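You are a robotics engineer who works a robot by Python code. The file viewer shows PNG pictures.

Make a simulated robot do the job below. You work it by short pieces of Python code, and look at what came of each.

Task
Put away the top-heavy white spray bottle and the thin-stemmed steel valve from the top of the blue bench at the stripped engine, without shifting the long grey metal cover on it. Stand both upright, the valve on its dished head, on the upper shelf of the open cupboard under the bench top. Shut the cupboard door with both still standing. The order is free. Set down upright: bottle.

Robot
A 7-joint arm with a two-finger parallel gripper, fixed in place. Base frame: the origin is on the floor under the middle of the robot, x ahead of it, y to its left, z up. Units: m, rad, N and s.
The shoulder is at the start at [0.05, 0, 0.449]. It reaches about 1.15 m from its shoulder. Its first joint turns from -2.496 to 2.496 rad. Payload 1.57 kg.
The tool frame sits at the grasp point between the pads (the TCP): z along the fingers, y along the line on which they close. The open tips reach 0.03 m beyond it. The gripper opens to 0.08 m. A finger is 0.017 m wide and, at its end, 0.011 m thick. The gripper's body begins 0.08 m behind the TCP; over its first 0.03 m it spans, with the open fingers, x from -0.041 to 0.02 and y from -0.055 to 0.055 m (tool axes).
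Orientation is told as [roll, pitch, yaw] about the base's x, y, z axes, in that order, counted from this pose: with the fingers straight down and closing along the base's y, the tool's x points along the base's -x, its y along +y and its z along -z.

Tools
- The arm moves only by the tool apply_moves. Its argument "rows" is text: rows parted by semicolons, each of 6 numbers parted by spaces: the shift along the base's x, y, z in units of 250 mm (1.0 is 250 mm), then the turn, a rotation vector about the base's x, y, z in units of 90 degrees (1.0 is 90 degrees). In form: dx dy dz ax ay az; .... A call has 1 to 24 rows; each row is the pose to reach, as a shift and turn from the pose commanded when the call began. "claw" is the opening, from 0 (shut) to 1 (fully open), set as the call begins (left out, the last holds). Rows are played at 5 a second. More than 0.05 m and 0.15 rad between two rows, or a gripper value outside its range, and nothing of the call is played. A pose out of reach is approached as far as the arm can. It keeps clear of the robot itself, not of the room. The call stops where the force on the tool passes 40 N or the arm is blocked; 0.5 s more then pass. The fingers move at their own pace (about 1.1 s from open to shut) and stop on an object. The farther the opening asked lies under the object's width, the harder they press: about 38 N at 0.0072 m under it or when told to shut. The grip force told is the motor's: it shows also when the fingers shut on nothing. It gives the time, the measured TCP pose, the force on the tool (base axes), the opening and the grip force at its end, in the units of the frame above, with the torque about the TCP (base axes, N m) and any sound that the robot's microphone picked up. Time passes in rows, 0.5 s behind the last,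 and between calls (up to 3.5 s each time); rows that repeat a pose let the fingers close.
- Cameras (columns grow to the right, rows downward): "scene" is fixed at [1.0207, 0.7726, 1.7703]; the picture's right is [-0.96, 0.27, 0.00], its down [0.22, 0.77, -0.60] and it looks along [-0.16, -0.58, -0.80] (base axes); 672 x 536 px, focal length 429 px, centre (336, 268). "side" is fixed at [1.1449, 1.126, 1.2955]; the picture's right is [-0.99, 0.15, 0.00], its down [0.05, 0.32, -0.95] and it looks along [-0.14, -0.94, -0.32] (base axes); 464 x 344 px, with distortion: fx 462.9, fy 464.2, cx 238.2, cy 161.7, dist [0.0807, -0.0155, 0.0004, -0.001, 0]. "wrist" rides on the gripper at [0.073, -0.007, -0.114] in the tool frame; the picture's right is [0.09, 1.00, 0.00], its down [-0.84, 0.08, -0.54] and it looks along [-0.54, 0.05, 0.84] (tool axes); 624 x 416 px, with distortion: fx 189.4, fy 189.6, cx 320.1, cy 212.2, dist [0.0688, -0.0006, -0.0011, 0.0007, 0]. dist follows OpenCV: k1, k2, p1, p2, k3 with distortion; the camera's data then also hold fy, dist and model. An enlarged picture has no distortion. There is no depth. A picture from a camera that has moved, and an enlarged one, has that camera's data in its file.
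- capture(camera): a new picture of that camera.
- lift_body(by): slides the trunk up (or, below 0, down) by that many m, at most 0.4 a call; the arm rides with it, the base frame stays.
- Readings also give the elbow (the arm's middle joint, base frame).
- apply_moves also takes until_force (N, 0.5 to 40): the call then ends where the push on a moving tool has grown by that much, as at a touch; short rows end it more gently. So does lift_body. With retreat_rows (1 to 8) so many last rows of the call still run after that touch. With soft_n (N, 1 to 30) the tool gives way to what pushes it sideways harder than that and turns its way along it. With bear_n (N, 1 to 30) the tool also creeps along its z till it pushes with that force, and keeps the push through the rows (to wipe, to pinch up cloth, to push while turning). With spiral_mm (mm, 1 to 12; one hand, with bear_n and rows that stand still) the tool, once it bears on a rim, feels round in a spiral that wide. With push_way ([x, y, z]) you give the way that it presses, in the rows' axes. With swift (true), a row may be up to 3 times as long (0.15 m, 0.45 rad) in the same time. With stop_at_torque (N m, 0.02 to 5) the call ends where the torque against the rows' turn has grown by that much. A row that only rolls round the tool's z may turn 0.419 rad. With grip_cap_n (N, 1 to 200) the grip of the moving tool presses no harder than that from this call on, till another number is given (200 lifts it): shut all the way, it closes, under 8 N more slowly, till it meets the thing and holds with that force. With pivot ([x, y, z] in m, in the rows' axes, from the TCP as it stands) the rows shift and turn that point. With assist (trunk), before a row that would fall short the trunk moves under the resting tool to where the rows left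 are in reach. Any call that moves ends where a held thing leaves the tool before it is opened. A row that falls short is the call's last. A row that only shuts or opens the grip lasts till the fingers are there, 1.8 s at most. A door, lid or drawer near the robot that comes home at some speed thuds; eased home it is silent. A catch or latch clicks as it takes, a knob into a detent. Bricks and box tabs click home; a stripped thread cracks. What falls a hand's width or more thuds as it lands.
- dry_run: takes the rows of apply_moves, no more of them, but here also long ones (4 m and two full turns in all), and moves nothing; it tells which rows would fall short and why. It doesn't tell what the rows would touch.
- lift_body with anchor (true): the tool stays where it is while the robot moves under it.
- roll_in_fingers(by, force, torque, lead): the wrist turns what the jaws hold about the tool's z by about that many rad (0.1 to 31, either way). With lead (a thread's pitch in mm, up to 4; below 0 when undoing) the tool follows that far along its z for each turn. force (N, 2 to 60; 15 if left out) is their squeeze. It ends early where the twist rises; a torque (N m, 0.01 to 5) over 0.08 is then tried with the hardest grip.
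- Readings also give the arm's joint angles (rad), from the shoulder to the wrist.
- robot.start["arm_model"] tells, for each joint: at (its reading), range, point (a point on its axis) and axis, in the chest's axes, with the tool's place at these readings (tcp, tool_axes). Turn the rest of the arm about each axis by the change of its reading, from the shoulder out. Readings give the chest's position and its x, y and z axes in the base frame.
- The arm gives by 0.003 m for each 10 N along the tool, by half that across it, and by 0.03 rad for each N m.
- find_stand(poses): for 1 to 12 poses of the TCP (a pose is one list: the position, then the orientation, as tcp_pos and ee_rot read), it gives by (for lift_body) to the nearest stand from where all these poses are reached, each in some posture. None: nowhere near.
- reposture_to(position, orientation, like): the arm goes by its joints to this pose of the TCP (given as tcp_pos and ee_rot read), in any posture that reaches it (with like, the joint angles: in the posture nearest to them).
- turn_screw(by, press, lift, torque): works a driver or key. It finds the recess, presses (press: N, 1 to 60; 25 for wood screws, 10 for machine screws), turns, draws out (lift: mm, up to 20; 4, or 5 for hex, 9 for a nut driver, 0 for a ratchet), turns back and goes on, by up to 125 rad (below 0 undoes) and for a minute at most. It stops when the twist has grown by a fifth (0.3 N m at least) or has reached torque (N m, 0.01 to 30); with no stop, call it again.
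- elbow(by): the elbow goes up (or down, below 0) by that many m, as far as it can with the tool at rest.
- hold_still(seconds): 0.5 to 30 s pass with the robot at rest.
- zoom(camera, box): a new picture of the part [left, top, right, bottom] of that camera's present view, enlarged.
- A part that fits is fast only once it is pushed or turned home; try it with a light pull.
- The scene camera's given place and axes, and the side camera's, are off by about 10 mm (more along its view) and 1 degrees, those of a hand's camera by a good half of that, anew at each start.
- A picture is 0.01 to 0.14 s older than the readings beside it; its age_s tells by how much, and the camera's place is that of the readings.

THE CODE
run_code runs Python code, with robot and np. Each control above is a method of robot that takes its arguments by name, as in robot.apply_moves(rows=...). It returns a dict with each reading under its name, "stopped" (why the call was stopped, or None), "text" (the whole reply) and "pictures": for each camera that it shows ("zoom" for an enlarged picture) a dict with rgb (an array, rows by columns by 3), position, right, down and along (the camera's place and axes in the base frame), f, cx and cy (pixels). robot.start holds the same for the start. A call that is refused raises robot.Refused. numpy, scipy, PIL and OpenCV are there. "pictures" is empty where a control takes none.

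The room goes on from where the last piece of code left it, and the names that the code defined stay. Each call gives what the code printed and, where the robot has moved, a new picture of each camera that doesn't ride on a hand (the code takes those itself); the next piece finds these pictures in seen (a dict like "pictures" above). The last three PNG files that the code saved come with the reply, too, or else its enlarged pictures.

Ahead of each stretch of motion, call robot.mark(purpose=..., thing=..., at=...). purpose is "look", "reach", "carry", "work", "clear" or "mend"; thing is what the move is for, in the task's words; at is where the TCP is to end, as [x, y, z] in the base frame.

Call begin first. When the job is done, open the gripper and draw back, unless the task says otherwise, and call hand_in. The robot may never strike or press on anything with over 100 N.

Request:
begin()

```text
The code runs in /workdir/runs/start0.
time_s: 0.0
tcp_pos: [0.3936, 0.0451, 0.7373]
ee_rot: [-0.002, -0.002, -0.002]
force: [-0.5, -0.2, -0.8]
ft_torque: [-0.01, -0.01, -0.02]
width: 0.0797
grasp_force: 0.1
joint angles: [-0.202, -0.028, 0.052, 0.405, -0.106, 0.536, 0.206]
elbow: [0.1656, -0.0027, 1.0443]
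trunk travel left (down, up): [-0.169, 0.041]
chest position: [0.0003, 0.0013, 0.535]
chest axes: [[1.0, 0.0, -0.0004], [0.0, 1.0, -0.001], [0.0004, 0.001, 1.0]]
at 0 s; pictures: scene, side
```

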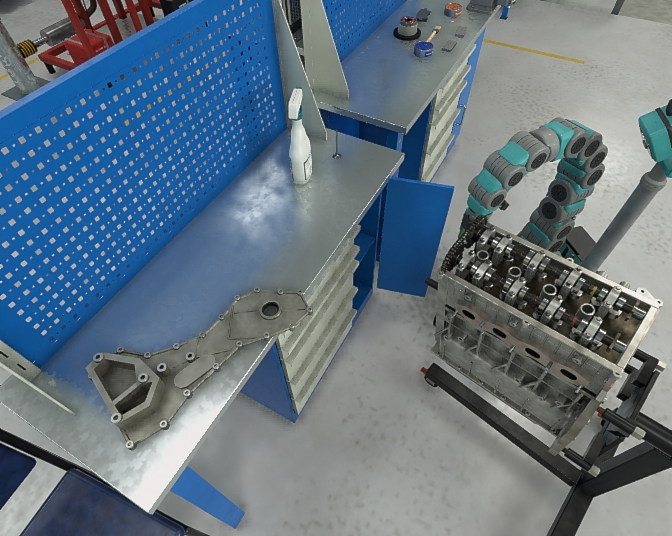

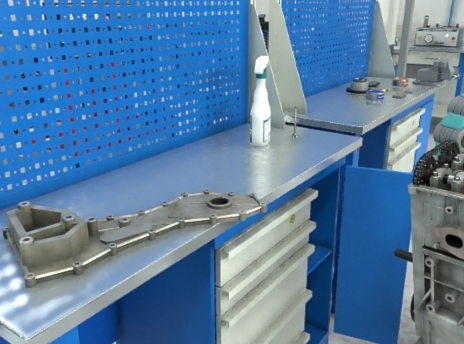

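```python
import json
from PIL import Image
s=robot.start
for k,v in s.items():
    if k!='pictures': print(k, v)
for c,p in s['pictures'].items():
    print(c,{k:v for k,v in p.items() if k!='rgb'})
w=robot.capture(camera='wrist')
print(w['text'])
p=w['pictures']['wrist']; print({k:v for k,v in p.items() if k!='rgb'})
Image.fromarray(p['rgb']).resize((1248,832),Image.LANCZOS).save('w0.png')
z1=robot.zoom(camera='scene',box=[250,70,410,200])
z2=robot.zoom(camera='scene',box=[320,150,500,330])
for i,z in enumerate((z1,z2)):
    q=z['pictures']['zoom']; print({k:v for k,v in q.items() if k!='rgb'}, q['rgb'].shape)
    Image.fromarray(q['rgb']).save(f'z{i}.png')
```

```text
stopped None
text time_s: 0.0
tcp_pos: [0.3936, 0.0451, 0.7373]
ee_rot: [-0.002, -0.002, -0.002]
force: [-0.5, -0.2, -0.8]
ft_torque: [-0.01, -0.01, -0.02]
width: 0.0797
grasp_force: 0.1
joint angles: [-0.202, -0.028, 0.052, 0.405, -0.106, 0.536, 0.206]
elbow: [0.1656, -0.0027, 1.0443]
trunk travel left (down, up): [-0.169, 0.041]
chest position: [0.0003, 0.0013, 0.535]
chest axes: [[1.0, 0.0, -0.0004], [0.0, 1.0, -0.001], [0.0004, 0.001, 1.0]]
time_s 0.0
tcp_pos [0.3936, 0.0451, 0.7373]
ee_rot [-0.002, -0.002, -0.002]
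force [-0.5, -0.2, -0.8]
ft_torque [-0.01, -0.01, -0.02]
width 0.0797
grasp_force 0.1
joint angles [-0.202, -0.028, 0.052, 0.405, -0.106, 0.536, 0.206]
elbow [0.1656, -0.0027, 1.0443]
trunk travel left (down, up) [-0.169, 0.041]
chest position [0.0003, 0.0013, 0.535]
chest axes [[1.0, 0.0, -0.0004], [0.0, 1.0, -0.001], [0.0004, 0.001, 1.0]]
arm_model {'at': [-0.20193, -0.0288, 0.05323, 0.40527, -0.10612, 0.53564, 0.20647], 'range': [[-2.46091, 2.46091], [-0.41888, 0.64577], [-0.62832, 0.62832], [-0.29671, 0.64577], [-2.86234, 2.86234], [-0.68068, 0.68068], [-3.00197, 3.00197]], 'point': [[0.0498, -0.0005, -0.0847], [0.0436, -0.0019, 0.1441], [0.0322, -0.0083, 0.2874], [0.1632, -0.0048, 0.5109], [0.2336, 0.01, 0.5136], [0.3932, 0.0436, 0.4196], [0.3932, 0.0437, 0.3596]], 'axis': [[0.0004, 0.001, -1.0], [-0.6014, 2.9391, 0.0028], [1.952, 0.3993, 0.1738], [-0.8335, 3.8888, 0.4271], [0.978, 0.2056, 0.0369], [-0.6172, 2.9358, 0.0028], [0.0005, 0.0011, -1.0]], 'slides': [False, False, False, False, False, False, False], 'tcp': [0.3933, 0.0439, 0.2046], 'tool_axes': [[-1.0, -0.0007, -0.0005], [-0.0007, 1.0, 0.0011], [0.0005, 0.0011, -1.0]]}
scene {'position': array([1.0207, 0.7726, 1.7703]), 'right': array([-0.962 ,  0.2731,  0.    ]), 'down': array([ 0.2187,  0.7704, -0.5989]), 'along': array([-0.1636, -0.5762, -0.8008]), 'f': 429.2, 'cx': 336.0, 'cy': 268.0, 'age_s': 0.04}
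wrist {'position': array([0.3211, 0.0387, 0.852 ]), 'right': array([-0.0943,  0.9956, -0.0017]), 'down': array([0.8378, 0.0802, 0.5401]), 'along': array([ 0.5378,  0.0494, -0.8415]), 'f': 189.4, 'cx': 320.1, 'cy': 212.2, 'fy': 189.6, 'dist': array([ 0.0688, -0.0006, -0.0011,  0.0007,  0.    ]), 'model': 'radial', 'age_s': 0.042}
side {'position': array([1.1449, 1.126 , 1.2955]), 'right': array([-0.9886,  0.1507,  0.    ]), 'down': array([ 0.0489,  0.3205, -0.946 ]), 'along': array([-0.1426, -0.9352, -0.3242]), 'f': 462.9, 'cx': 238.2, 'cy': 161.7, 'fy': 464.2, 'dist': array([ 0.0807, -0.0155,  0.0004, -0.001 ,  0.    ]), 'model': 'radial', 'age_s': 0.075}
taken
{'position': array([0.3211, 0.0387, 0.852 ]), 'right': array([-0.0943,  0.9956, -0.0017]), 'down': array([0.8378, 0.0802, 0.5401]), 'along': array([ 0.5378,  0.0494, -0.8415]), 'f': 189.4, 'cx': 320.1, 'cy': 212.2, 'fy': 189.6, 'dist': array([ 0.0688, -0.0006, -0.0011,  0.0007,  0.    ]), 'model': 'radial', 'age_s': 0.042}
{'position': array([1.0207, 0.7726, 1.7703]), 'right': array([-0.962 ,  0.2731,  0.    ]), 'down': array([ 0.2187,  0.7704, -0.5989]), 'along': array([-0.1636, -0.5762, -0.8008]), 'f': 1769.8, 'cx': 360.7, 'cy': 816.4, 'age_s': 0.04} (536, 672, 3)
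{'position': array([1.0207, 0.7726, 1.7703]), 'right': array([-0.962 ,  0.2731,  0.    ]), 'down': array([ 0.2187,  0.7704, -0.5989]), 'along': array([-0.1636, -0.5762, -0.8008]), 'f': 1278.2, 'cx': 115.6, 'cy': 351.4, 'age_s': 0.04} (536, 672, 3)
at 0 s; pictures: w0.png, z0.png, z1.png
```

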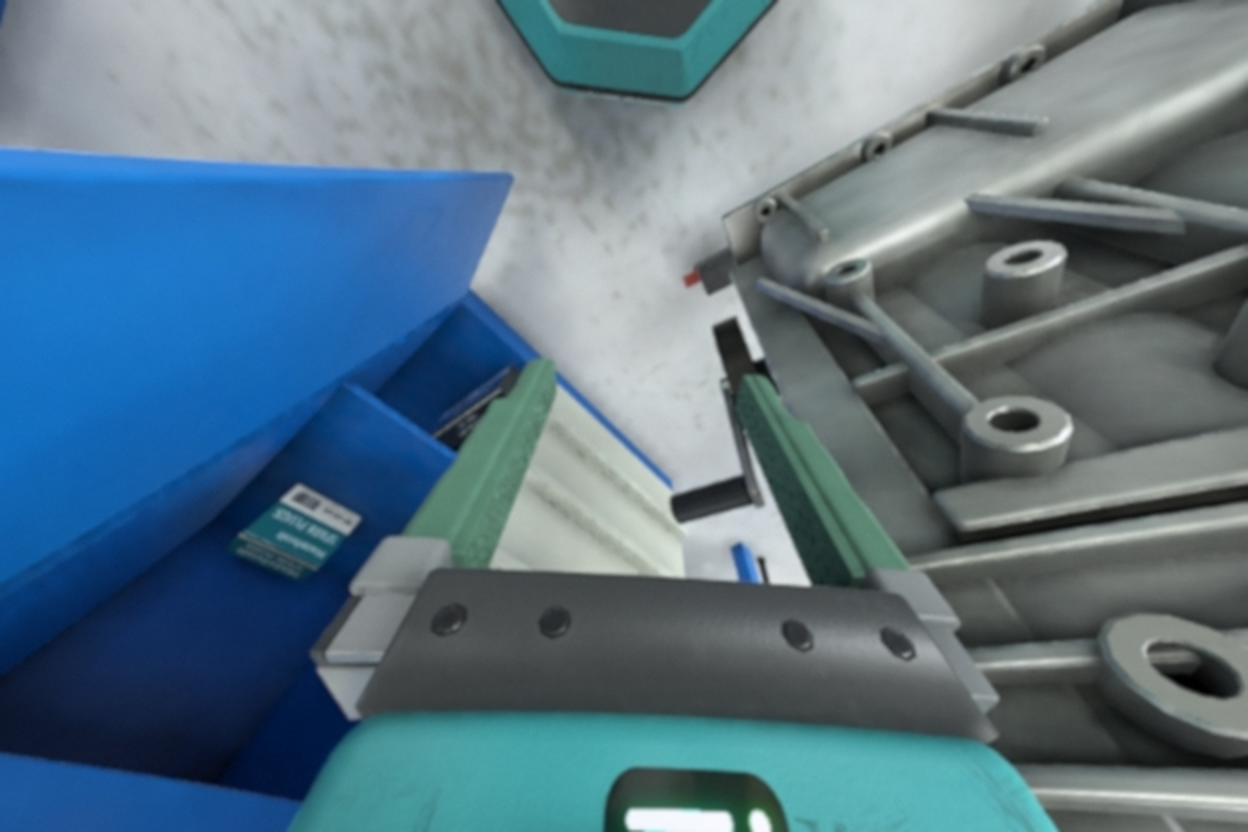

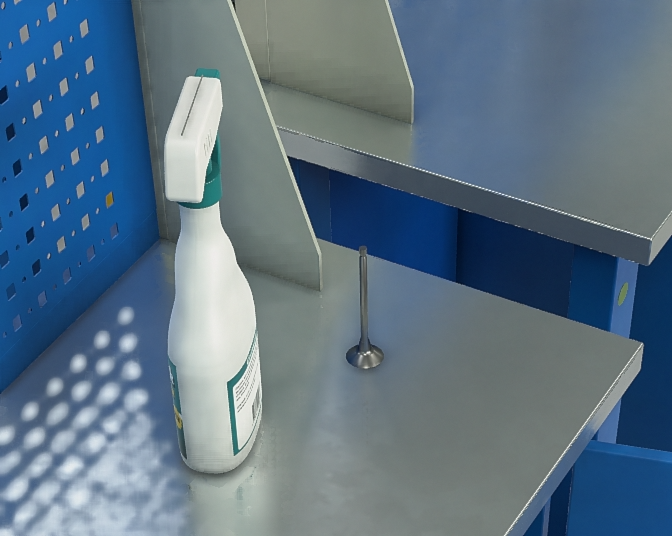

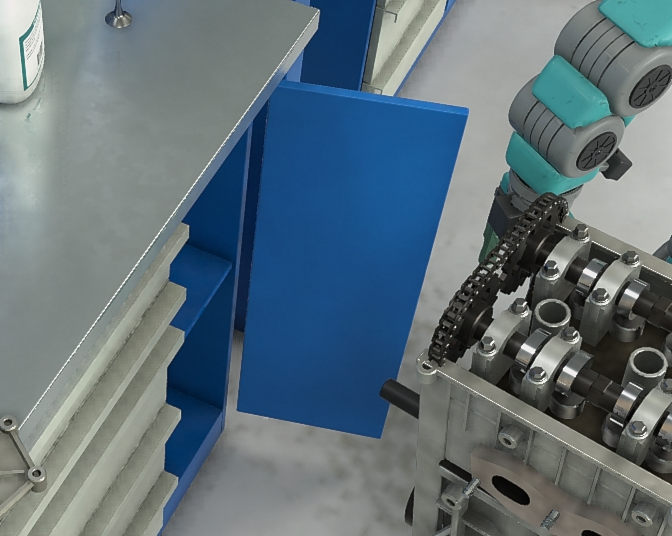

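```python
import cv2
Z={}
def zoom(name,cam,box,save=True):
    q=robot.zoom(camera=cam,box=box)['pictures']['zoom']; Z[name]=q
    if save: Image.fromarray(q['rgb']).save(name+'.png')
    print(name,q['rgb'].shape,q['f'],q['cx'],q['cy'])
    return q
Z['z0']=z1['pictures']['zoom'];Z['z1']=z2['pictures']['zoom'];Z['w0']=p
Z['scene']=s['pictures']['scene'];Z['side']=s['pictures']['side']
def ray(q,u,v):
    if isinstance(q,str): q=Z[q]
    fy=q.get('fy',q['f'])
    if 'dist' in q and q['dist'] is not None:
        K=np.array([[q['f'],0,q['cx']],[0,fy,q['cy']],[0,0,1]])
        x,y=cv2.undistortPointsIter(np.array([[[u,v]]],float),K,np.array(q['dist'],float),None,None,(3,100,1e-9))[0,0]
    else: x,y=(u-q['cx'])/q['f'],(v-q['cy'])/fy
    d=np.array(q['along'])+x*np.array(q['right'])+y*np.array(q['down'])
    return np.array(q['position']),d/np.linalg.norm(d)
def proj(q,P):
    if isinstance(q,str): q=Z[q]
    d=np.array(P)-q['position']; x,y,z=d@q['right'],d@q['down'],d@q['along']; x/=z;y/=z
    if 'dist' in q:
        k1,k2,p1,p2,k3=q['dist']; r2=x*x+y*y; a=1+k1*r2+k2*r2*r2+k3*r2**3
        x,y=x*a+2*p1*x*y+p2*(r2+2*x*x),y*a+p1*(r2+2*y*y)+2*p2*x*y
    return np.array([q['cx']+q['f']*x,q['cy']+q.get('fy',q['f'])*y])
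def tri(*obs):
    A=np.zeros((3,3));b=np.zeros(3);R=[]
    for q,u,v in obs:
        o,d=ray(q,u,v);M=np.eye(3)-np.outer(d,d);A+=M;b+=M@o;R.append((o,M))
    P=np.linalg.solve(A,b)
    return P.round(4),[round(float(np.linalg.norm(M@(P-o))),4) for o,M in R]
def onz(q,u,v,z):
    o,d=ray(q,u,v);return (o+d*(z-o[2])/d[2]).round(4)
zoom('s0','side',[220,45,380,165])
zoom('s1','side',[270,140,464,344])
zoom('c2','scene',[420,90,672,300])
```

```text
s0 (348, 464, 3) 1350.1 53.1 338.0
s1 (348, 464, 3) 800.6 45.8 37.4
c2 (536, 672, 3) 1095.6 -185.6 454.3
at 0 s; pictures: s0.png, s1.png, c2.png
```

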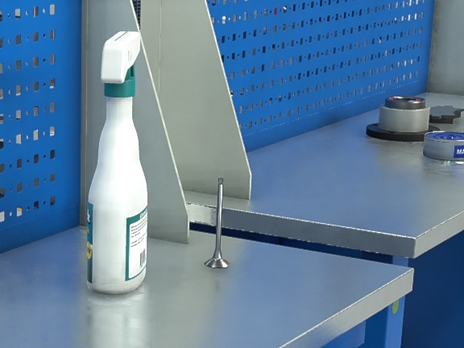

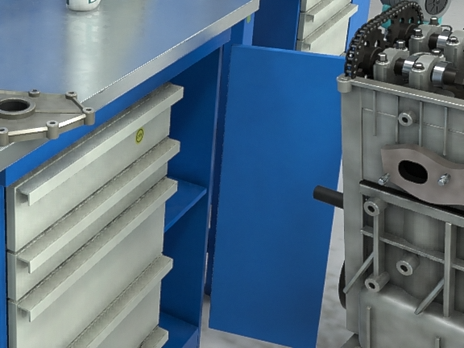

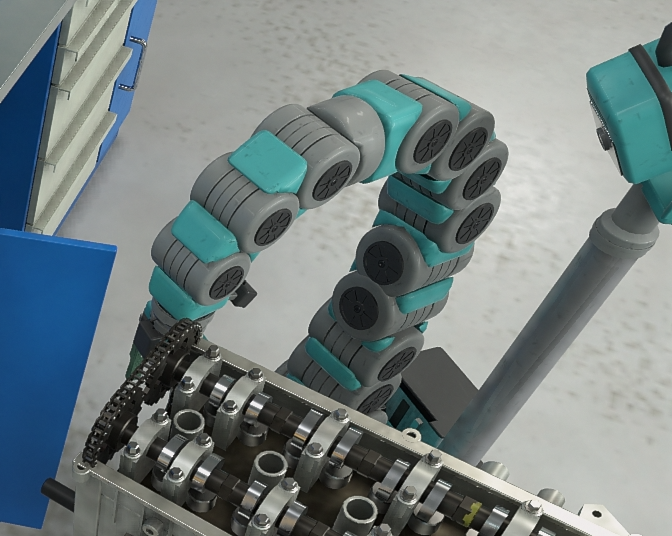

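```python
print('valve top',tri(('z0',363,249),('s0',220.5,180)))
print('valve base',tri(('z0',365,357),('s0',217,264)))
print('bench corner top',tri(('z0',642,343),('s0',413,269)))
print('side panel foot',tri(('z0',321,290),('s0',188.5,243)))
print('bottle neck',tri(('z0',199,203),('s0',119.5,96)))
print('door top hinge',tri(('z1',277,87),('s1',232,47)))
print('door bottom hinge',tri(('z1',238,411),('s1',209,327)))
print('door top free', tri(('z1',468,109),('w0',256,87)))
print('shelf front corner',tri(('z1',232,263),('s1',207,190)),tri(('z1',232,263),('s1',207,190),('w0',173,191)))
print('lower shelf front corner',tri(('z1',223,411),('s1',198,327)),tri(('z1',223,411),('s1',198,327),('w0',234,146)))
print('engine corner',tri(('z1',428,366),('s1',344,79)))
print('crank tip',tri(('z1',385,388),('s1',316,192)),tri(('z1',385,388),('s1',316,192),('w0',337,255)))
for n,b in (('a',[270,80,330,195]),):
    zoom('cb','scene',b)
zoom('sb','side',[225,50,305,155])
zoom('wz','wrist',[0,60,300,416])
```

```text
valve top (array([ 0.7253, -0.3067,  0.9742]), [0.0123, 0.0123])
valve base (array([ 0.7255, -0.3032,  0.878 ]), [0.0132, 0.0132])
bench corner top (array([ 0.5084, -0.2638,  0.8746]), [0.0123, 0.0123])
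side panel foot (array([ 0.7369, -0.3914,  0.8798]), [0.0129, 0.0129])
bottle neck (array([ 0.8556, -0.241 ,  1.08  ]), [0.0116, 0.0116])
door top hinge (array([ 0.551 , -0.2626,  0.775 ]), [0.0164, 0.0164])
door bottom hinge (array([ 0.5529, -0.2526,  0.1266]), [0.0198, 0.0198])
door top free (array([ 0.3678, -0.0109,  0.8695]), [0.0703, 0.0703])
shelf front corner (array([ 0.5735, -0.2816,  0.4518]), [0.0158, 0.0158]) (array([ 0.5663, -0.2937,  0.4372]), [0.014, 0.0187, 0.0065])
lower shelf front corner (array([ 0.5742, -0.2619,  0.1217]), [0.0201, 0.0201]) (array([ 0.5552, -0.2895,  0.0813]), [0.0141, 0.0293, 0.0158])
engine corner (array([0.6081, 0.2352, 0.9094]), [0.0103, 0.0103])
crank tip (array([0.543 , 0.092 , 0.6566]), [0.0132, 0.0132]) (array([0.5345, 0.0821, 0.644 ]), [0.0117, 0.0159, 0.0048])
cb (536, 672, 3) 2000.7 503.8 876.2
sb (348, 464, 3) 1546.3 142.5 370.3
wz (414, 624, 3) 232.8 365.5 179.1
at 0 s; pictures: cb.png, sb.png, wz.png
```

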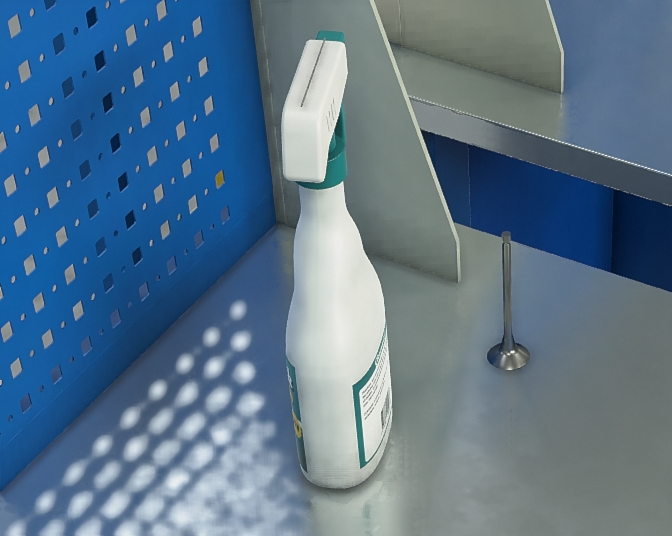

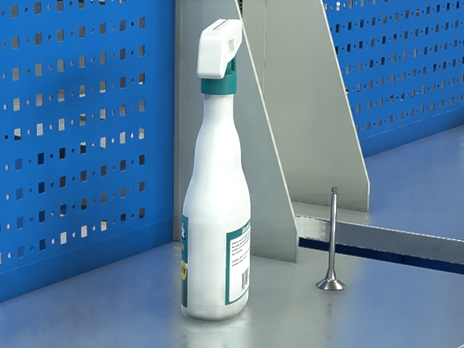

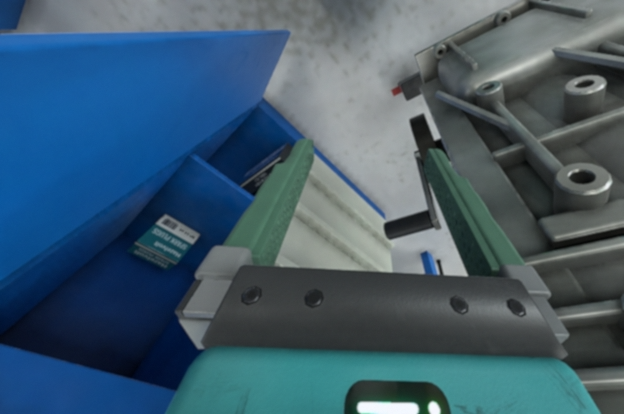

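```python
print('door bottom free', tri(('z1',380,438),('w0',256,88)))
print('door top free', onz('z1',468,109,0.775))
for uv in [(403,155),(152,513),(0,402),(285,128)]:
    print(uv,onz('scene',*uv,0.875))
zoom('c3','scene',[60,260,330,470]); zoom('s3','side',[0,150,280,344]); zoom('c4','scene',[410,200,672,460])
```

```text
door bottom free (array([ 0.3405, -0.1565,  0.1149]), [0.0097, 0.0097])
door top free [ 0.3396 -0.1645  0.775 ]
(403, 155) [ 0.5037 -0.2526  0.875 ]
(152, 513) [1.3135 0.574  0.875 ]
(0, 402) [1.6169 0.2746 0.875 ]
(285, 128) [ 0.8423 -0.499   0.875 ]
c3 (536, 672, 3) 1068.4 686.9 26.6
s3 (348, 464, 3) 780.7 393.4 42.0
c4 (536, 672, 3) 884.9 -20.7 140.2
at 0 s; pictures: c3.png, s3.png, c4.png
```

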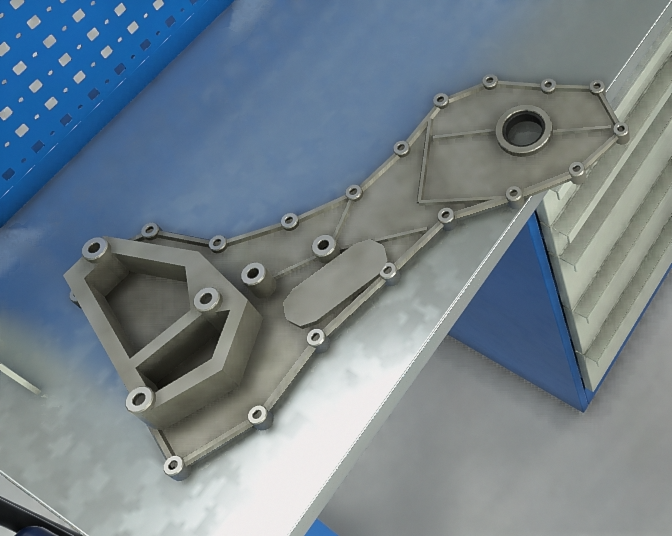

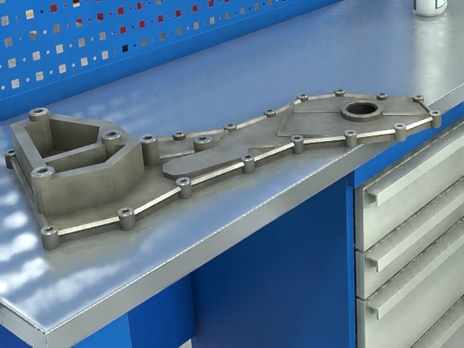

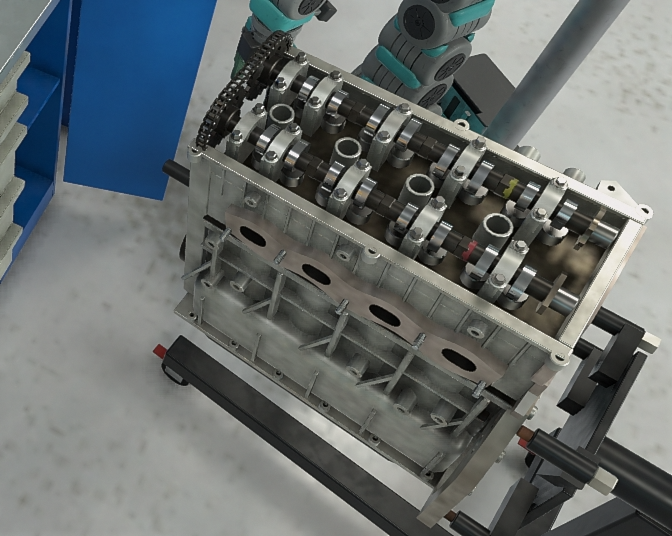

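```python
from scipy.spatial.transform import Rotation as Rot
from scipy.optimize import least_squares
def Rx(a): c,s_=np.cos(a),np.sin(a); return np.array([[1,0,0],[0,c,-s_],[0,s_,c]])
def Ry(a): c,s_=np.cos(a),np.sin(a); return np.array([[c,0,s_],[0,1,0],[-s_,0,c]])
def Rz(a): c,s_=np.cos(a),np.sin(a); return np.array([[c,-s_,0],[s_,c,0],[0,0,1]])
R0=np.diag([-1.,1,-1])
def Rtool(rpy): return Rot.from_euler('xyz',rpy).as_matrix()@R0
def rpy_of(R): return Rot.from_matrix(R@R0.T).as_euler('xyz')
def fk(q,cz=0.535):
    P=np.array([0.05,0,cz]);R=Rz(-q[0]);pts=[P.copy()]
    seq=[(Ry,q[1],.072)]*3+[(Rx,q[2],.072)]*2+[(Ry,q[3],.072)]*4+[(Rz,q[4],.063)]+[(Ry,q[5],.072)]*2+[(Ry,q[5],.06),(Rz,q[6],.155)]
    for f,a,d in seq:
        R=R@f(a);P=P+R[:,2]*d;pts.append(P.copy())
    return P,R,np.array(pts)
am=s['arm_model'];P,R,pts=fk(am['at'],0)
print(P,am['tcp']);print(R.T.round(4),am['tool_axes']);print(pts.round(4))
LIM=np.array(am['range'])
r=robot.dry_run(rows="0.2 -0.2 0.5 0 -0.4 0; 0.8 -0.8 1.3 0 -0.8 0")
print(r)
print(robot.find_stand(poses=[[0.856,-0.241,1.06,0,-1.4,-0.3],[0.7,-0.22,0.64,0,-1.4,-0.5],[0.7,-0.22,0.52,0,-1.1,-0.5]]))
for uv in [(149,242),(180,259),(148,289),(115,272)]: print(onz('w0',*uv,0.47))
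for n,uv in dict(a=(195,150),b=(290,48),c=(647,210),d=(562,352)).items(): print(n,onz('c4',*uv,0.905))
print(tri(('z1',548,197),('s1',408,3)))
```

```text
[0.39359934 0.04463516 0.20434116] [0.3933, 0.0439, 0.2046]
[[-1.e+00 -8.e-04 -3.e-04]
 [-8.e-04  1.e+00  1.e-04]
 [ 3.e-04  1.e-04 -1.e+00]] [[-1.0, -0.0007, -0.0005], [-0.0007, 1.0, 0.0011], [0.0005, 0.0011, -1.0]]
[[ 5.000e-02  0.000e+00  0.000e+00]
 [ 4.800e-02 -4.000e-04  7.200e-02]
 [ 4.390e-02 -1.200e-03  1.439e-01]
 [ 3.780e-02 -2.500e-03  2.156e-01]
 [ 3.250e-02 -7.500e-03  2.872e-01]
 [ 2.800e-02 -1.620e-02  3.585e-01]
 [ 5.150e-02 -1.860e-02  4.265e-01]
 [ 9.940e-02 -1.420e-02  4.802e-01]
 [ 1.637e-01 -3.700e-03  5.108e-01]
 [ 2.341e-01  1.110e-02  5.134e-01]
 [ 2.957e-01  2.400e-02  5.157e-01]
 [ 3.576e-01  3.710e-02  4.812e-01]
 [ 3.935e-01  4.460e-02  4.193e-01]
 [ 3.936e-01  4.460e-02  3.593e-01]
 [ 3.936e-01  4.460e-02  2.043e-01]]
{'stopped': None, 'text': 'every row is in reach', 'every row is in reach': '', 'pictures': {}}
{'stopped': None, 'text': 'by: None', 'by': None, 'pictures': {}}
[ 0.6961 -0.3616  0.47  ]
[ 0.7533 -0.3059  0.47  ]
[ 0.8886 -0.4292  0.47  ]
[ 0.8152 -0.4846  0.47  ]
a [0.5967 0.2356 0.905 ]
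b [0.4065 0.1157 0.905 ]
c [0.1307 0.4569 0.905 ]
d [0.3382 0.5783 0.905 ]
(array([0.4714, 0.1425, 0.9793]), [0.0106, 0.0106])
at 0 s; pictures: scene, side
```

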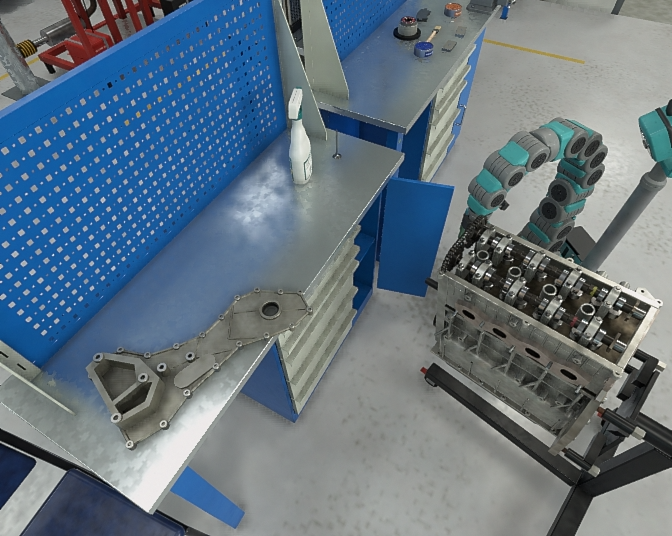

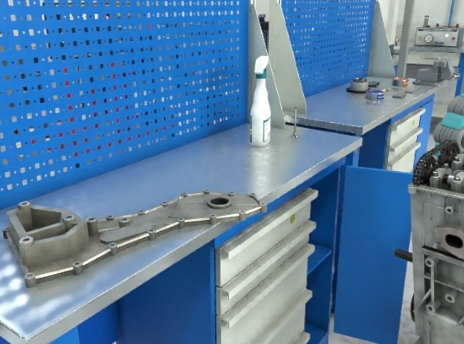

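```python
OBS={
'valve_top':[('z0',363,249),('s0',220.5,180)],
'valve_base':[('z0',365,357),('s0',217,264)],
'bench_corner':[('z0',642,343),('s0',413,269)],
'panel_foot':[('z0',321,290),('s0',188.5,243)],
'door_th':[('z1',277,87),('s1',232,47)],
'door_bh':[('z1',238,411),('s1',209,327)],
'door_bf':[('z1',380,438),('w0',256,88)],
'shelf_fc':[('z1',232,263),('s1',207,190)],
'eng_c':[('z1',428,366),('s1',344,79)],
'crank':[('z1',385,388),('s1',316,192),('w0',337,255)],
'k1':[('c3',94,247),('s3',39,112)],
'k2':[('c3',139,399),('s3',43,172)],
'k3':[('c3',174,465),('s3',49,231)],
'k4':[('c3',258,414),('s3',126,212)],
'k5':[('c3',316,337),('s3',184,181)],
'k6':[('c3',621,129),('s3',437,113)],
'k7':[('c3',490,79),('s3',340,91)],
'k8':[('c3',446,215),('s3',297,138)],
}
for k,o in OBS.items(): print(k,tri(*o))
zoom('wa','wrist',[90,120,290,320]);zoom('wb','wrist',[0,0,300,200]); zoom('c5','scene',[345,170,415,320])
```

```text
valve_top (array([ 0.7253, -0.3067,  0.9742]), [0.0123, 0.0123])
valve_base (array([ 0.7255, -0.3032,  0.878 ]), [0.0132, 0.0132])
bench_corner (array([ 0.5084, -0.2638,  0.8746]), [0.0123, 0.0123])
panel_foot (array([ 0.7369, -0.3914,  0.8798]), [0.0129, 0.0129])
door_th (array([ 0.551 , -0.2626,  0.775 ]), [0.0164, 0.0164])
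door_bh (array([ 0.5529, -0.2526,  0.1266]), [0.0198, 0.0198])
door_bf (array([ 0.3405, -0.1565,  0.1149]), [0.0097, 0.0097])
shelf_fc (array([ 0.5735, -0.2816,  0.4518]), [0.0158, 0.0158])
eng_c (array([0.6081, 0.2352, 0.9094]), [0.0103, 0.0103])
crank (array([0.5345, 0.0821, 0.644 ]), [0.0117, 0.0159, 0.0048])
k1 (array([1.412 , 0.2529, 0.9264]), [0.0112, 0.0112])
k2 (array([1.3722, 0.397 , 0.9232]), [0.0102, 0.0102])
k3 (array([1.3607, 0.4412, 0.8832]), [0.0106, 0.0106])
k4 (array([1.2943, 0.4184, 0.8841]), [0.0103, 0.0103])
k5 (array([1.2435, 0.3659, 0.8856]), [0.0103, 0.0103])
k6 (array([0.9439, 0.2361, 0.8874]), [0.0091, 0.0091])
k7 (array([1.0576, 0.1434, 0.8863]), [0.011, 0.011])
k8 (array([1.121 , 0.2814, 0.8866]), [0.0107, 0.0107])
wa (414, 624, 3) 400.0 567.4 190.9
wb (414, 624, 3) 420.2 643.2 436.5
c5 (536, 672, 3) 1533.8 178.8 350.2
at 0 s; pictures: wa.png, wb.png, c5.png
```

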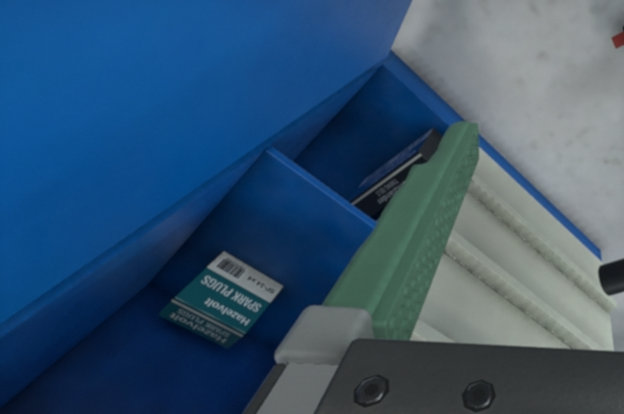

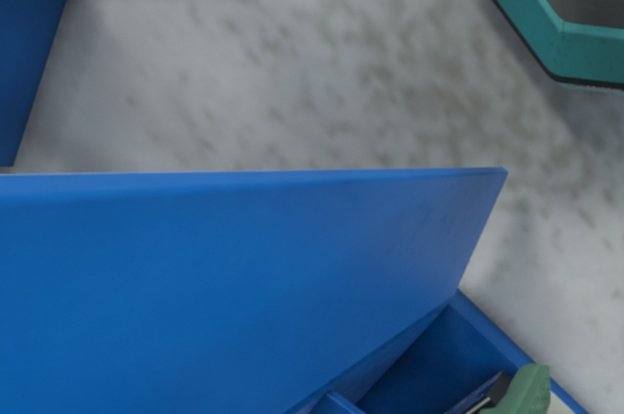

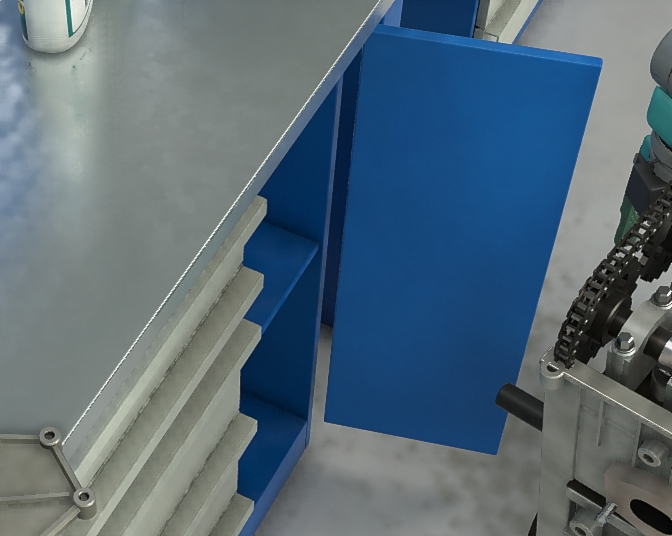

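```python
CAM={'z0':'scene','z1':'scene','c2':'scene','cb':'scene','c3':'scene','c4':'scene','c5':'scene','scene':'scene','s0':'side','s1':'side','sb':'side','s3':'side','side':'side'}
def camof(n): return CAM.get(n, 'wrist' if n[0]=='w' else ('scene' if n[0]=='c' else 'side'))
CORR={c:np.zeros(6) for c in ('scene','side','wrist')}
def cq(n,corr=None):
    q=dict(Z[n]); c=(corr or CORR)[camof(n)]
    A=np.array([q['right'],q['down'],q['along']]).T
    q['position']=q['position']+A@c[:3]
    A=A@Rot.from_rotvec(c[3:]).as_matrix()
    q['right'],q['down'],q['along']=A.T
    return q
def T(*o): return tri(*[(cq(n),u,v) for n,u,v in o])
def OZ(n,u,v,z): return onz(cq(n),u,v,z)
OBS['door_bf']=[('c5',497,454),('wb',508,172)]
OBS['door_tf']=[('c5',602,66)]
OBS['door_bh']=[('c5',324,421),('s1',209,327),('wb',458,289)]
OBS['door_th']=[('c5',366,33),('s1',232,47)]
OBS['shelf_fc']=[('c5',318,244),('s1',207,189),('wa',269,149)]
def bundle(cons):
    keys=list(OBS)
    x0=[np.zeros(18)]
    for k in keys: x0.append(tri(*OBS[k])[0] if len(OBS[k])>1 else onz(*OBS[k][0],0.8))
    def unpack(x):
        return {'scene':x[:6],'side':x[6:12],'wrist':x[12:18]},{k:x[18+3*i:21+3*i] for i,k in enumerate(keys)}
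    def res(x):
        c,Pt=unpack(x); r=[]
        r+=list(x[:6]/[.01,.01,.02,.013,.013,.013])+list(x[6:12]/[.01,.01,.02,.013,.013,.013])+list(x[12:18]/[.005,.005,.008,.008,.008,.008])
        qs={}
        for k in keys:
            for n,u,v in OBS[k]:
                if n not in qs: qs[n]=cq(n,c)
                r+=list((proj(qs[n],Pt[k])-[u,v])/1.2)
        r+=cons(Pt)
        return np.array(r)
    sol=least_squares(res,np.concatenate(x0),loss='soft_l1',x_scale=0.01)
    c,Pt=unpack(sol.x)
    for k in keys: print(k,Pt[k].round(4),[ (n,(proj(cq(n,c),Pt[k])-[u,v]).round(1).tolist()) for n,u,v in OBS[k]])
    print({k:v.round(4) for k,v in c.items()})
    return c,Pt
def cons0(P):
    r=list((P['door_bf']-P['door_tf'])[:2]/.001)+list((P['door_bh']-P['door_th'])[:2]/.001)
    r+=[(P['door_bf']-P['door_bh'])[2]/.001,(P['door_tf']-P['door_th'])[2]/.001,(P['bench_corner']-P['panel_foot'])[2]/.002]
    r+=[(P[k][2]-P['k3'][2])/.001 for k in ('k4','k5','k6','k7','k8')]
    r+=[(P['k3'][2]-P['panel_foot'][2]-0.014)/.003]
    return r
CORR,PT=bundle(cons0)
```

```text
valve_top [ 0.7198 -0.3338  0.953 ] [('z0', [-0.3, -0.0]), ('s0', [0.5, 0.0])]
valve_base [ 0.7208 -0.33    0.8547] [('z0', [-0.3, -0.0]), ('s0', [0.5, 0.0])]
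bench_corner [ 0.5016 -0.2833  0.8535] [('z0', [0.1, 0.2]), ('s0', [-0.1, -0.9])]
panel_foot [ 0.7319 -0.4237  0.8548] [('z0', [0.3, -0.1]), ('s0', [-0.4, 0.3])]
door_th [ 0.5469 -0.2867  0.7497] [('c5', [0.2, -0.3]), ('s1', [0.1, -0.2])]
door_bh [ 0.5467 -0.2868  0.0724] [('c5', [0.7, 0.4]), ('s1', [-0.1, 1.3]), ('wb', [-1.5, 4.3])]
door_bf [ 0.3475 -0.1764  0.0723] [('c5', [-0.9, -1.0]), ('wb', [0.9, -1.0])]
shelf_fc [ 0.5716 -0.3028  0.4239] [('c5', [0.2, -0.0]), ('s1', [-0.6, -0.4]), ('wa', [0.2, -0.2])]
eng_c [0.6066 0.2302 0.8937] [('z1', [-0.2, -0.0]), ('s1', [0.2, -0.0])]
crank [0.5411 0.0833 0.6354] [('z1', [-0.0, 0.2]), ('s1', [0.2, -0.1]), ('w0', [-0.3, 0.1])]
k1 [1.4231 0.2408 0.9122] [('c3', [0.0, -0.0]), ('s3', [-0.1, -0.0])]
k2 [1.3819 0.3893 0.9103] [('c3', [0.1, -0.0]), ('s3', [-0.1, -0.0])]
k3 [1.37   0.4349 0.8705] [('c3', [-0.4, 0.3]), ('s3', [0.5, -0.5])]
k4 [1.3025 0.4117 0.8705] [('c3', [-0.1, 0.0]), ('s3', [0.1, -0.0])]
k5 [1.2511 0.3579 0.8707] [('c3', [0.1, -0.2]), ('s3', [-0.2, 0.5])]
k6 [0.9465 0.2272 0.8707] [('c3', [0.8, -0.2]), ('s3', [-1.4, 0.5])]
k7 [1.0616 0.1321 0.8704] [('c3', [0.0, 0.1]), ('s3', [-0.0, -0.3])]
k8 [1.1262 0.2724 0.8707] [('c3', [-0.1, -0.2]), ('s3', [0.1, 0.5])]
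door_tf [ 0.3474 -0.1766  0.75  ] [('c5', [-0.1, 0.5])]
{'scene': array([ 0.002 ,  0.0044, -0.0014,  0.0017, -0.0144,  0.0069]), 'side': array([ 0.0012,  0.0052, -0.0011, -0.0064,  0.005 ,  0.0007]), 'wrist': array([-0.0015,  0.0012, -0.0032, -0.0022, -0.0036,  0.0008])}
at 0 s; pictures: none, as the robot has not moved
```

```python
zb=0.854
A=OZ('z0',642,343,zb);B=OZ('c3',291,535,zb);print(A,B,np.degrees(np.arctan2(*(B-A)[[1,0]])))
C0=A[:2].copy();ang=np.arctan2(*(B-A)[[1,0]]);U=np.array([np.cos(ang),np.sin(ang)]);N=np.array([U[1],-U[0]])
def toB(P): P=np.asarray(P);return np.stack([(P[...,:2]-C0)@U,(P[...,:2]-C0)@N,P[...,2]],-1)
def frB(u,n,z): return np.r_[C0+u*U+n*N,z]
for k in PT: print(k,toB(PT[k]).round(3))
print('back corner',toB(OZ('z0',161,240,zb)))
h=T(('c5',266,198),('s1',183,87));print('handle1',h,toB(h[0]))
h=T(('c5',260,324),('s1',177,181));print('handle3',h,toB(h[0]))
for uv in [(222,251),(284,286),(226,347),(162,317)]: print('box',toB(OZ('wa',*uv,0.445)))
print('head top front',T(('cb',324,42),('sb',225,20)),'back',T(('cb',302,106),('sb',210,35)))
print('collar',T(('cb',322,188),('sb',218,95)))
print('bottle base near',T(('cb',335,488),('sb',212,319)))
for n,uv in dict(a=(195,150),b=(290,48),c=(647,210),d=(562,352)).items(): print(n,OZ('c4',*uv,0.892))
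print(T(('z1',548,197),('s1',408,3)))
print('wrist cam in scene',proj(cq('c2'),Z['w0']['position']),proj(cq('z1'),Z['w0']['position']))
print('base',OZ('w0',280,43,0.05),OZ('w0',342,49,0.05))
```

```text
[ 0.5018 -0.2832  0.854 ] [1.2858 0.5093 0.854 ] 45.30891811400173
valve_top [0.117 0.191 0.953]
valve_base [0.121 0.189 0.855]
bench_corner [-0.    -0.     0.854]
panel_foot [0.062 0.262 0.855]
door_th [0.029 0.035 0.75 ]
door_bh [0.029 0.034 0.072]
door_bf [-0.033 -0.185  0.072]
shelf_fc [0.035 0.063 0.424]
eng_c [ 0.439 -0.287  0.894]
crank [ 0.288 -0.23   0.635]
k1 [1.02  0.286 0.912]
k2 [1.097 0.153 0.91 ]
k3 [1.121 0.112 0.871]
k4 [1.057 0.081 0.871]
k5 [0.983 0.082 0.871]
k6 [ 0.676 -0.043  0.871]
k7 [0.689 0.106 0.87 ]
k8 [0.834 0.053 0.871]
door_tf [-0.033 -0.185  0.75 ]
back corner [0.06520004 0.41896484 0.854     ]
handle1 (array([ 0.7069, -0.1069,  0.7486]), [0.0001, 0.0001]) [0.26957681 0.02181845 0.7486    ]
handle3 (array([ 0.7068, -0.1083,  0.5626]), [0.0002, 0.0002]) [0.26851121 0.02273195 0.5626    ]
box [0.07514509 0.24004713 0.445     ]
box [0.16382948 0.23783824 0.445     ]
box [0.17566107 0.44346097 0.445     ]
box [0.07778138 0.44618597 0.445     ]
head top front (array([ 0.836 , -0.3158,  1.1222]), [0.0021, 0.0021]) back (array([ 0.8605, -0.266 ,  1.1149]), [0.0018, 0.0018])
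collar (array([ 0.8533, -0.2636,  1.061 ]), [0.0011, 0.0011])
bottle base near (array([ 0.8669, -0.2274,  0.8583]), [0.0028, 0.0028])
a [0.6061 0.2285 0.892 ]
b [0.4158 0.1084 0.892 ]
c [0.1431 0.4536 0.892 ]
d [0.3485 0.5752 0.892 ]
(array([0.4672, 0.1359, 0.963 ]), [0.0008, 0.0008])
wrist cam in scene [235.84652125 303.9749923 ] [607.28760813 176.02082435]
base [ 0.2277 -0.1005  0.05  ] [0.2227 0.0937 0.05  ]
at 0 s; pictures: none, as the robot has not moved
```

```python
def mkbox(name,o,ang,lo,hi): 
    lo=np.array(lo,float);hi=np.array(hi,float);return (name,np.r_[o,0],Rz(ang),(lo+hi)/2,(hi-lo)/2)
def world(doorang=None):
    W=[mkbox('top',C0,ang,[0,-.45,.822],[1.2,0,.855]),
     mkbox('rail',C0,ang,[.015,-.45,.745],[.8,-.035,.83]),
     mkbox('wallR',C0,ang,[.015,-.45,0],[.04,-.045,.83]),
     mkbox('drawers',C0,ang,[.255,-.45,0],[.8,-.02,.83]),
     mkbox('shelf',C0,ang,[.02,-.45,.405],[.26,-.058,.424]),
     mkbox('panel',C0,ang,[.055,-.45,.85],[.066,-.26,1.1]),
     mkbox('engine',[0.416,0.108],np.radians(35),[-.015,-.012,.4],[.24,.45,.97]),
     mkbox('crank',[0.541,0.083],np.radians(35),[-.015,0,.62],[.015,.1,.65]),
     mkbox('door',[0.547,-0.287],np.radians(151.1) if doorang is None else doorang,[0,0,.07],[.229,.02,.752])]
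    return W
WORLD=world()
def sdf(P,b):
    d=np.abs((P-b[1])@b[2]-b[3])-b[4]
    return np.linalg.norm(np.maximum(d,0),axis=-1)+np.minimum(d.max(-1),0)
def handsph(w=0.08):
    H=[]
    for sg in(-1,1):
        for z in (0.02,0,-.02,-.04,-.06): H.append([0,sg*(w/2+.006),z,.011])
        for x in(-.026,.005): H.append([x,sg*.04,-.095,.019])
    H+=[[-.01,0,-.11,.033],[0,0,-.15,.052],[0,0,-.18,.055],[.073,-.007,-.122,.025]]
    return np.array(H)
def spheres(q,cz,w=0.08):
    P,R,pts=fk(q,cz);H=handsph(w)
    return np.vstack([pts[:13],P+H[:,:3]@R.T]),np.r_[np.full(13,.065),H[:,3]],P,R
def clear(q,cz,w=0.08,W=None):
    S,r,_,_=spheres(q,cz,w)
    return {b[0]:(round(float((sdf(S,b)-r).min()),3),int((sdf(S,b)-r).argmin())) for b in (W or WORLD)}
def ik(Pt,Rt,q0,cz0=0.535,freez=False,margin=0.04,w=0.08,wreg=0.002,W=None,wc=0.1):
    def res(x):
        cz=x[7] if freez else cz0
        S,r,P,R=spheres(x[:7],cz,w)
        o=[(P-Pt)*10,Rot.from_matrix(R@Rt.T).as_rotvec()*3,(x[:7]-q0)*wreg*np.array([1,3,2,4,1,3,1]),[(x[7]-cz0)*0.01]]
        if margin: o+=[np.maximum(0,margin-(sdf(S,b)-r))*wc*10 for b in (W or WORLD)]
        return np.concatenate(o)
    lo=np.r_[LIM[:,0]+.01,.366];hi=np.r_[LIM[:,1]-.01,.576]
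    sol=least_squares(res,np.clip(np.r_[q0,cz0],lo+1e-4,hi-1e-4),bounds=(lo,hi),max_nfev=80)
    x=sol.x;cz=x[7] if freez else cz0;P,R,_=fk(x[:7],cz)
    return x[:7],cz,np.linalg.norm(P-Pt),np.linalg.norm(Rot.from_matrix(R@Rt.T).as_rotvec())
def RH(yaw,down,roll=0): return Rz(np.radians(yaw))@Ry(-np.radians(90-down))@R0@Rz(np.radians(roll))
q0=np.array(am['at'])
def show(nm,P,R,q=q0,**k):
    q,cz,e,er=ik(np.array(P),R,q,**k);c=clear(q,cz,k.get('w',.08),k.get('W'))
    print(nm,q.round(2),round(cz,3),'err',round(e,4),round(er,3),{a:b for a,b in c.items() if b[0]<0.05});return q
import time;t=time.time()
for dn in (0,10,20,30):
    show(f'grasp {dn}',[.853,-.265,1.045],RH(-22,dn),freez=True)
    for yw in (-25,-35,-45):
        show(f' place {dn} {yw}',frB(.15,.17,.615),RH(yw,dn),q=np.array([0.1,-.1,0,.6,0,-.3,0]),freez=True)
for dn in (20,30,40):
    show(f'vgrasp {dn}',[.72,-.332,.93],RH(-26,dn),freez=True)
    for yw in (-25,-35):
        show(f' vplace {dn} {yw}',frB(.19,.105,.5),RH(yw,dn),q=np.array([0.1,-.1,0,.6,0,-.3,0]),freez=True,w=.03)
print(time.time()-t)
```

```text
grasp 0 [ 0.17  0.23  0.07  0.14 -0.41  0.11  0.29] 0.557 err 0.0 0.0 {}
 place 0 -25 [ 0.65  0.14 -0.54  0.5   0.35 -0.29  0.75] 0.464 err 0.0021 0.004 {'wallR': (0.012, 28), 'drawers': (0.042, 20), 'engine': (0.037, 7), 'door': (0.003, 12)}
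 place 0 -35 [ 0.3   0.18 -0.05  0.52  0.41 -0.36 -0.11] 0.486 err 0.0001 0.0 {'wallR': (0.036, 19), 'drawers': (0.045, 20), 'door': (0.038, 12)}
 place 0 -45 [ 0.15  0.2   0.05  0.5   0.62 -0.4  -0.36] 0.501 err 0.0 0.0 {'drawers': (0.045, 26)}
grasp 10 [ 0.19  0.26  0.05  0.07 -0.21  0.23  0.11] 0.576 err 0.0 0.0 {}
 place 10 -25 [ 0.71  0.13 -0.59  0.48  0.15 -0.23  0.96] 0.506 err 0.0021 0.004 {'rail': (0.048, 12), 'wallR': (0.013, 28), 'drawers': (0.042, 20), 'engine': (0.037, 8), 'door': (0.003, 12)}
 place 10 -35 [ 0.31  0.18 -0.04  0.51  0.44 -0.28 -0.17] 0.522 err 0.0001 0.0 {'wallR': (0.036, 28), 'drawers': (0.045, 20), 'door': (0.037, 12)}
 place 10 -45 [ 0.16  0.21  0.05  0.49  0.7  -0.33 -0.42] 0.544 err 0.0 0.0 {'drawers': (0.045, 26)}
grasp 20 [ 0.3   0.33 -0.   -0.06 -0.09  0.39  0.07] 0.576 err 0.0127 0.031 {}
 place 20 -25 [ 0.77  0.15 -0.62  0.46 -0.06 -0.19  1.16] 0.568 err 0.0023 0.005 {'rail': (0.015, 12), 'wallR': (0.011, 29), 'drawers': (0.042, 20), 'engine': (0.038, 7), 'door': (0.004, 12)}
 place 20 -35 [ 0.33  0.19 -0.06  0.49  0.5  -0.21 -0.2 ] 0.563 err 0.0005 0.001 {'rail': (0.021, 29), 'wallR': (0.036, 28), 'drawers': (0.045, 20), 'door': (0.036, 12)}
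 place 20 -45 [ 0.17  0.21  0.06  0.47  0.82 -0.26 -0.54] 0.576 err 0.0004 0.001 {'rail': (0.022, 29), 'drawers': (0.046, 26)}
grasp 30 [ 0.3   0.32 -0.   -0.07 -0.08  0.44  0.06] 0.576 err 0.0371 0.096 {}
 place 30 -25 [ 0.88  0.13 -0.62  0.41 -0.67 -0.15  1.7 ] 0.569 err 0.0027 0.006 {'top': (0.032, 11), 'rail': (-0.016, 12), 'wallR': (0.007, 12), 'drawers': (0.043, 20), 'door': (0.005, 12)}
 place 30 -35 [ 0.68  0.13 -0.38  0.39  1.02  0.06 -0.29] 0.463 err 0.0014 0.003 {'top': (0.037, 12), 'rail': (-0.01, 12), 'wallR': (0.034, 12), 'drawers': (0.046, 20), 'door': (0.035, 12)}
 place 30 -45 [ 0.1   0.15  0.12  0.37  1.74 -0.2  -1.67] 0.427 err 0.0013 0.003 {'top': (0.037, 12), 'rail': (-0.008, 29), 'drawers': (0.045, 12)}
vgrasp 20 [ 0.24  0.12  0.13  0.24 -0.36  0.19  0.12] 0.509 err 0.0002 0.0 {'top': (0.023, 30), 'rail': (0.048, 30), 'panel': (0.03, 13)}
 vplace 20 -25 [ 0.26  0.18 -0.01  0.55  0.24 -0.28 -0.08] 0.486 err 0.0002 0.0 {'drawers': (0.028, 20), 'door': (0.04, 9)}
 vplace 20 -35 [ 0.14  0.2   0.01  0.54  0.57 -0.3  -0.23] 0.505 err 0.0005 0.0 {'drawers': (0.021, 25)}
vgrasp 30 [ 0.22  0.14  0.14  0.22 -0.32  0.25  0.07] 0.562 err 0.0001 0.0 {'top': (0.048, 30), 'panel': (0.031, 13)}
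 vplace 30 -25 [ 0.27  0.19 -0.03  0.53  0.26 -0.19 -0.08] 0.521 err 0.0003 0.0 {'drawers': (0.029, 20), 'door': (0.044, 9)}
 vplace 30 -35 [ 0.18  0.22 -0.02  0.52  0.64 -0.22 -0.27] 0.55 err 0.0006 0.0 {'drawers': (0.019, 25)}
vgrasp 40 [ 0.25  0.19  0.11  0.14 -0.21  0.37 -0.  ] 0.576 err 0.0001 0.0 {'panel': (0.033, 13)}
 vplace 40 -25 [ 0.32  0.2  -0.08  0.49  0.26 -0.1  -0.02] 0.552 err 0.0003 0.0 {'drawers': (0.028, 25)}
 vplace 40 -35 [ 0.27  0.23 -0.11  0.48  0.8  -0.11 -0.31] 0.575 err 0.0006 0.001 {'drawers': (0.017, 25)}
3.1010453701019287
at 0 s; pictures: none, as the robot has not moved
```

```python
from scipy.interpolate import PchipInterpolator, CubicSpline
ST={'r':s,'P':np.array(s['tcp_pos']),'R':Rtool(s['ee_rot'])}
def spline(way,P0=None,R0_=None,step=0.035,astep=0.11,ease=True,minrows=2):
    P0=ST['P'] if P0 is None else P0;Rs=ST['R'] if R0_ is None else R0_
    X=[np.r_[P0,0,0,0]]+[np.r_[P,Rot.from_matrix(R@Rs.T).as_rotvec()] for P,R in way];X=np.array(X)
    d=np.maximum(np.linalg.norm(np.diff(X[:,:3],axis=0),axis=1)/step,np.linalg.norm(np.diff(X[:,3:],axis=0),axis=1)/astep)
    t=np.r_[0,np.cumsum(d)];f=PchipInterpolator(t,X)
    n=max(minrows,int(np.ceil(t[-1]+(1.5 if ease else 0))))
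    v=np.ones(n)
    if ease and n>=4: v[0]=v[-1]=.45;v[1]=v[-2]=.8
    tt=np.cumsum(v)/v.sum()*t[-1]
    return [(x[:3],Rot.from_rotvec(x[3:]).as_matrix()@Rs) for x in f(tt)]
def rows(poses):
    return '; '.join(' '.join('%.5f'%x for x in np.r_[(P-ST['P'])/.25,Rot.from_matrix(R@ST['R'].T).as_rotvec()/(np.pi/2)]) for P,R in poses)
def sim(poses,q=None,cz=None,w=.08,W=None,every=1,thr=.06):
    q=np.array(ST['r']['joint angles']) if q is None else q;cz=ST['r']['chest position'][2] if cz is None else cz
    for i,(P,R) in enumerate(poses):
        q,_,e,er=ik(P,R,q,cz,margin=0,wreg=0.004);c=clear(q,cz,w,W)
        if i%every==0 or i==len(poses)-1: print(i,P.round(3),q.round(2),'ERR %.4f %.3f'%(e,er) if e>.001 else '',{a:b for a,b in c.items() if b[0]<thr})
    return q
def upd(r):
    ST['r']=r;print(r['text'])
def go(poses,**k):
    r=robot.apply_moves(rows=rows(poses),**k);upd(r)
    if r['stopped']: ST['P']=np.array(r['tcp_pos']);ST['R']=Rtool(r['ee_rot'])
    else: ST['P'],ST['R']=np.array(poses[-1][0]),poses[-1][1]
    print('stopped',r['stopped'],'cmd',ST['P'].round(4),rpy_of(ST['R']).round(3))
    print({a:b for a,b in clear(np.array(r['joint angles']),r['chest position'][2],r['width']).items() if b[0]<.08})
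    return r
def wcap(name,scale=2):
    q=robot.capture(camera='wrist')['pictures']['wrist'];Z[name]=q
    Image.fromarray(q['rgb']).resize((624*scale,416*scale),Image.LANCZOS).save(name+'.png');return q
Rg=RH(-26,6);G=np.array([.853,-.265,1.045])
way=[(np.array([.47,-.04,.86]),RH(-13,60)),(np.array([.58,-.125,1.0]),RH(-21,28)),(G-0.13*Rg[:,2],Rg)]
pp=spline(way);print(len(pp));q=sim(pp);sim(spline([(G,Rg)],*pp[-1]),q)
print(robot.dry_run(rows=rows(pp+[(G,Rg)]))['text'])
```

```text
18
0 [0.399 0.038 0.748] [-0.19 -0.03  0.05  0.41 -0.11  0.53  0.22]  {'engine': (-0.01, 12)}
1 [0.41  0.024 0.766] [-0.16 -0.04  0.05  0.4  -0.13  0.52  0.23]  {'engine': (0.004, 12)}
2 [0.424 0.008 0.789] [-0.13 -0.05  0.04  0.39 -0.15  0.5   0.24]  {'engine': (0.02, 26)}
3 [ 0.438 -0.008  0.812] [-0.1  -0.06  0.04  0.39 -0.17  0.48  0.25]  {'engine': (0.033, 26)}
4 [ 0.454 -0.024  0.836] [-0.08 -0.06  0.04  0.38 -0.19  0.47  0.26]  {'engine': (0.047, 26)}
5 [ 0.47 -0.04  0.86] [-0.05 -0.06  0.04  0.37 -0.21  0.44  0.27]  {}
6 [ 0.486 -0.055  0.885] [-0.03 -0.06  0.03  0.37 -0.24  0.42  0.28]  {}
7 [ 0.504 -0.07   0.912] [-0.01 -0.06  0.03  0.36 -0.26  0.4   0.29]  {}
8 [ 0.522 -0.084  0.939] [ 0.01 -0.06  0.03  0.35 -0.29  0.37  0.3 ]  {}
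9 [ 0.542 -0.099  0.964] [ 0.03 -0.05  0.02  0.34 -0.31  0.34  0.32]  {}
10 [ 0.562 -0.113  0.986] [ 0.06 -0.04  0.02  0.34 -0.33  0.31  0.33]  {}
11 [ 0.585 -0.128  1.003] [ 0.09 -0.03  0.01  0.33 -0.36  0.28  0.35]  {}
12 [ 0.61  -0.143  1.017] [ 0.12 -0.01  0.01  0.32 -0.38  0.25  0.38]  {}
13 [ 0.637 -0.158  1.03 ] [ 0.15  0.01 -0.    0.31 -0.4   0.22  0.41]  {}
14 [ 0.665 -0.174  1.042] [ 0.18  0.03 -0.01  0.3  -0.42  0.19  0.44]  {}
15 [ 0.696 -0.189  1.051] [ 0.22  0.06 -0.02  0.28 -0.44  0.17  0.48]  {}
16 [ 0.722 -0.201  1.056] [ 0.25  0.08 -0.04  0.26 -0.46  0.16  0.52]  {}
17 [ 0.737 -0.208  1.059] [ 0.27  0.1  -0.04  0.25 -0.47  0.15  0.54]  {}
0 [ 0.748 -0.214  1.057] [ 0.27  0.11 -0.04  0.23 -0.47  0.15  0.52]  {}
1 [ 0.769 -0.224  1.055] [ 0.25  0.14 -0.02  0.21 -0.46  0.16  0.48]  {}
2 [ 0.795 -0.237  1.052] [ 0.24  0.17 -0.01  0.17 -0.43  0.18  0.42]  {}
3 [ 0.821 -0.249  1.049] [ 0.23  0.21  0.    0.11 -0.38  0.21  0.34]  {}
4 [ 0.841 -0.259  1.046] [ 0.23  0.26  0.01  0.05 -0.32  0.24  0.26]  {}
5 [ 0.853 -0.265  1.045] [ 0.25  0.3  -0.   -0.01 -0.27  0.28  0.21]  {}
every row is in reach
at 0 s; pictures: scene, side
```

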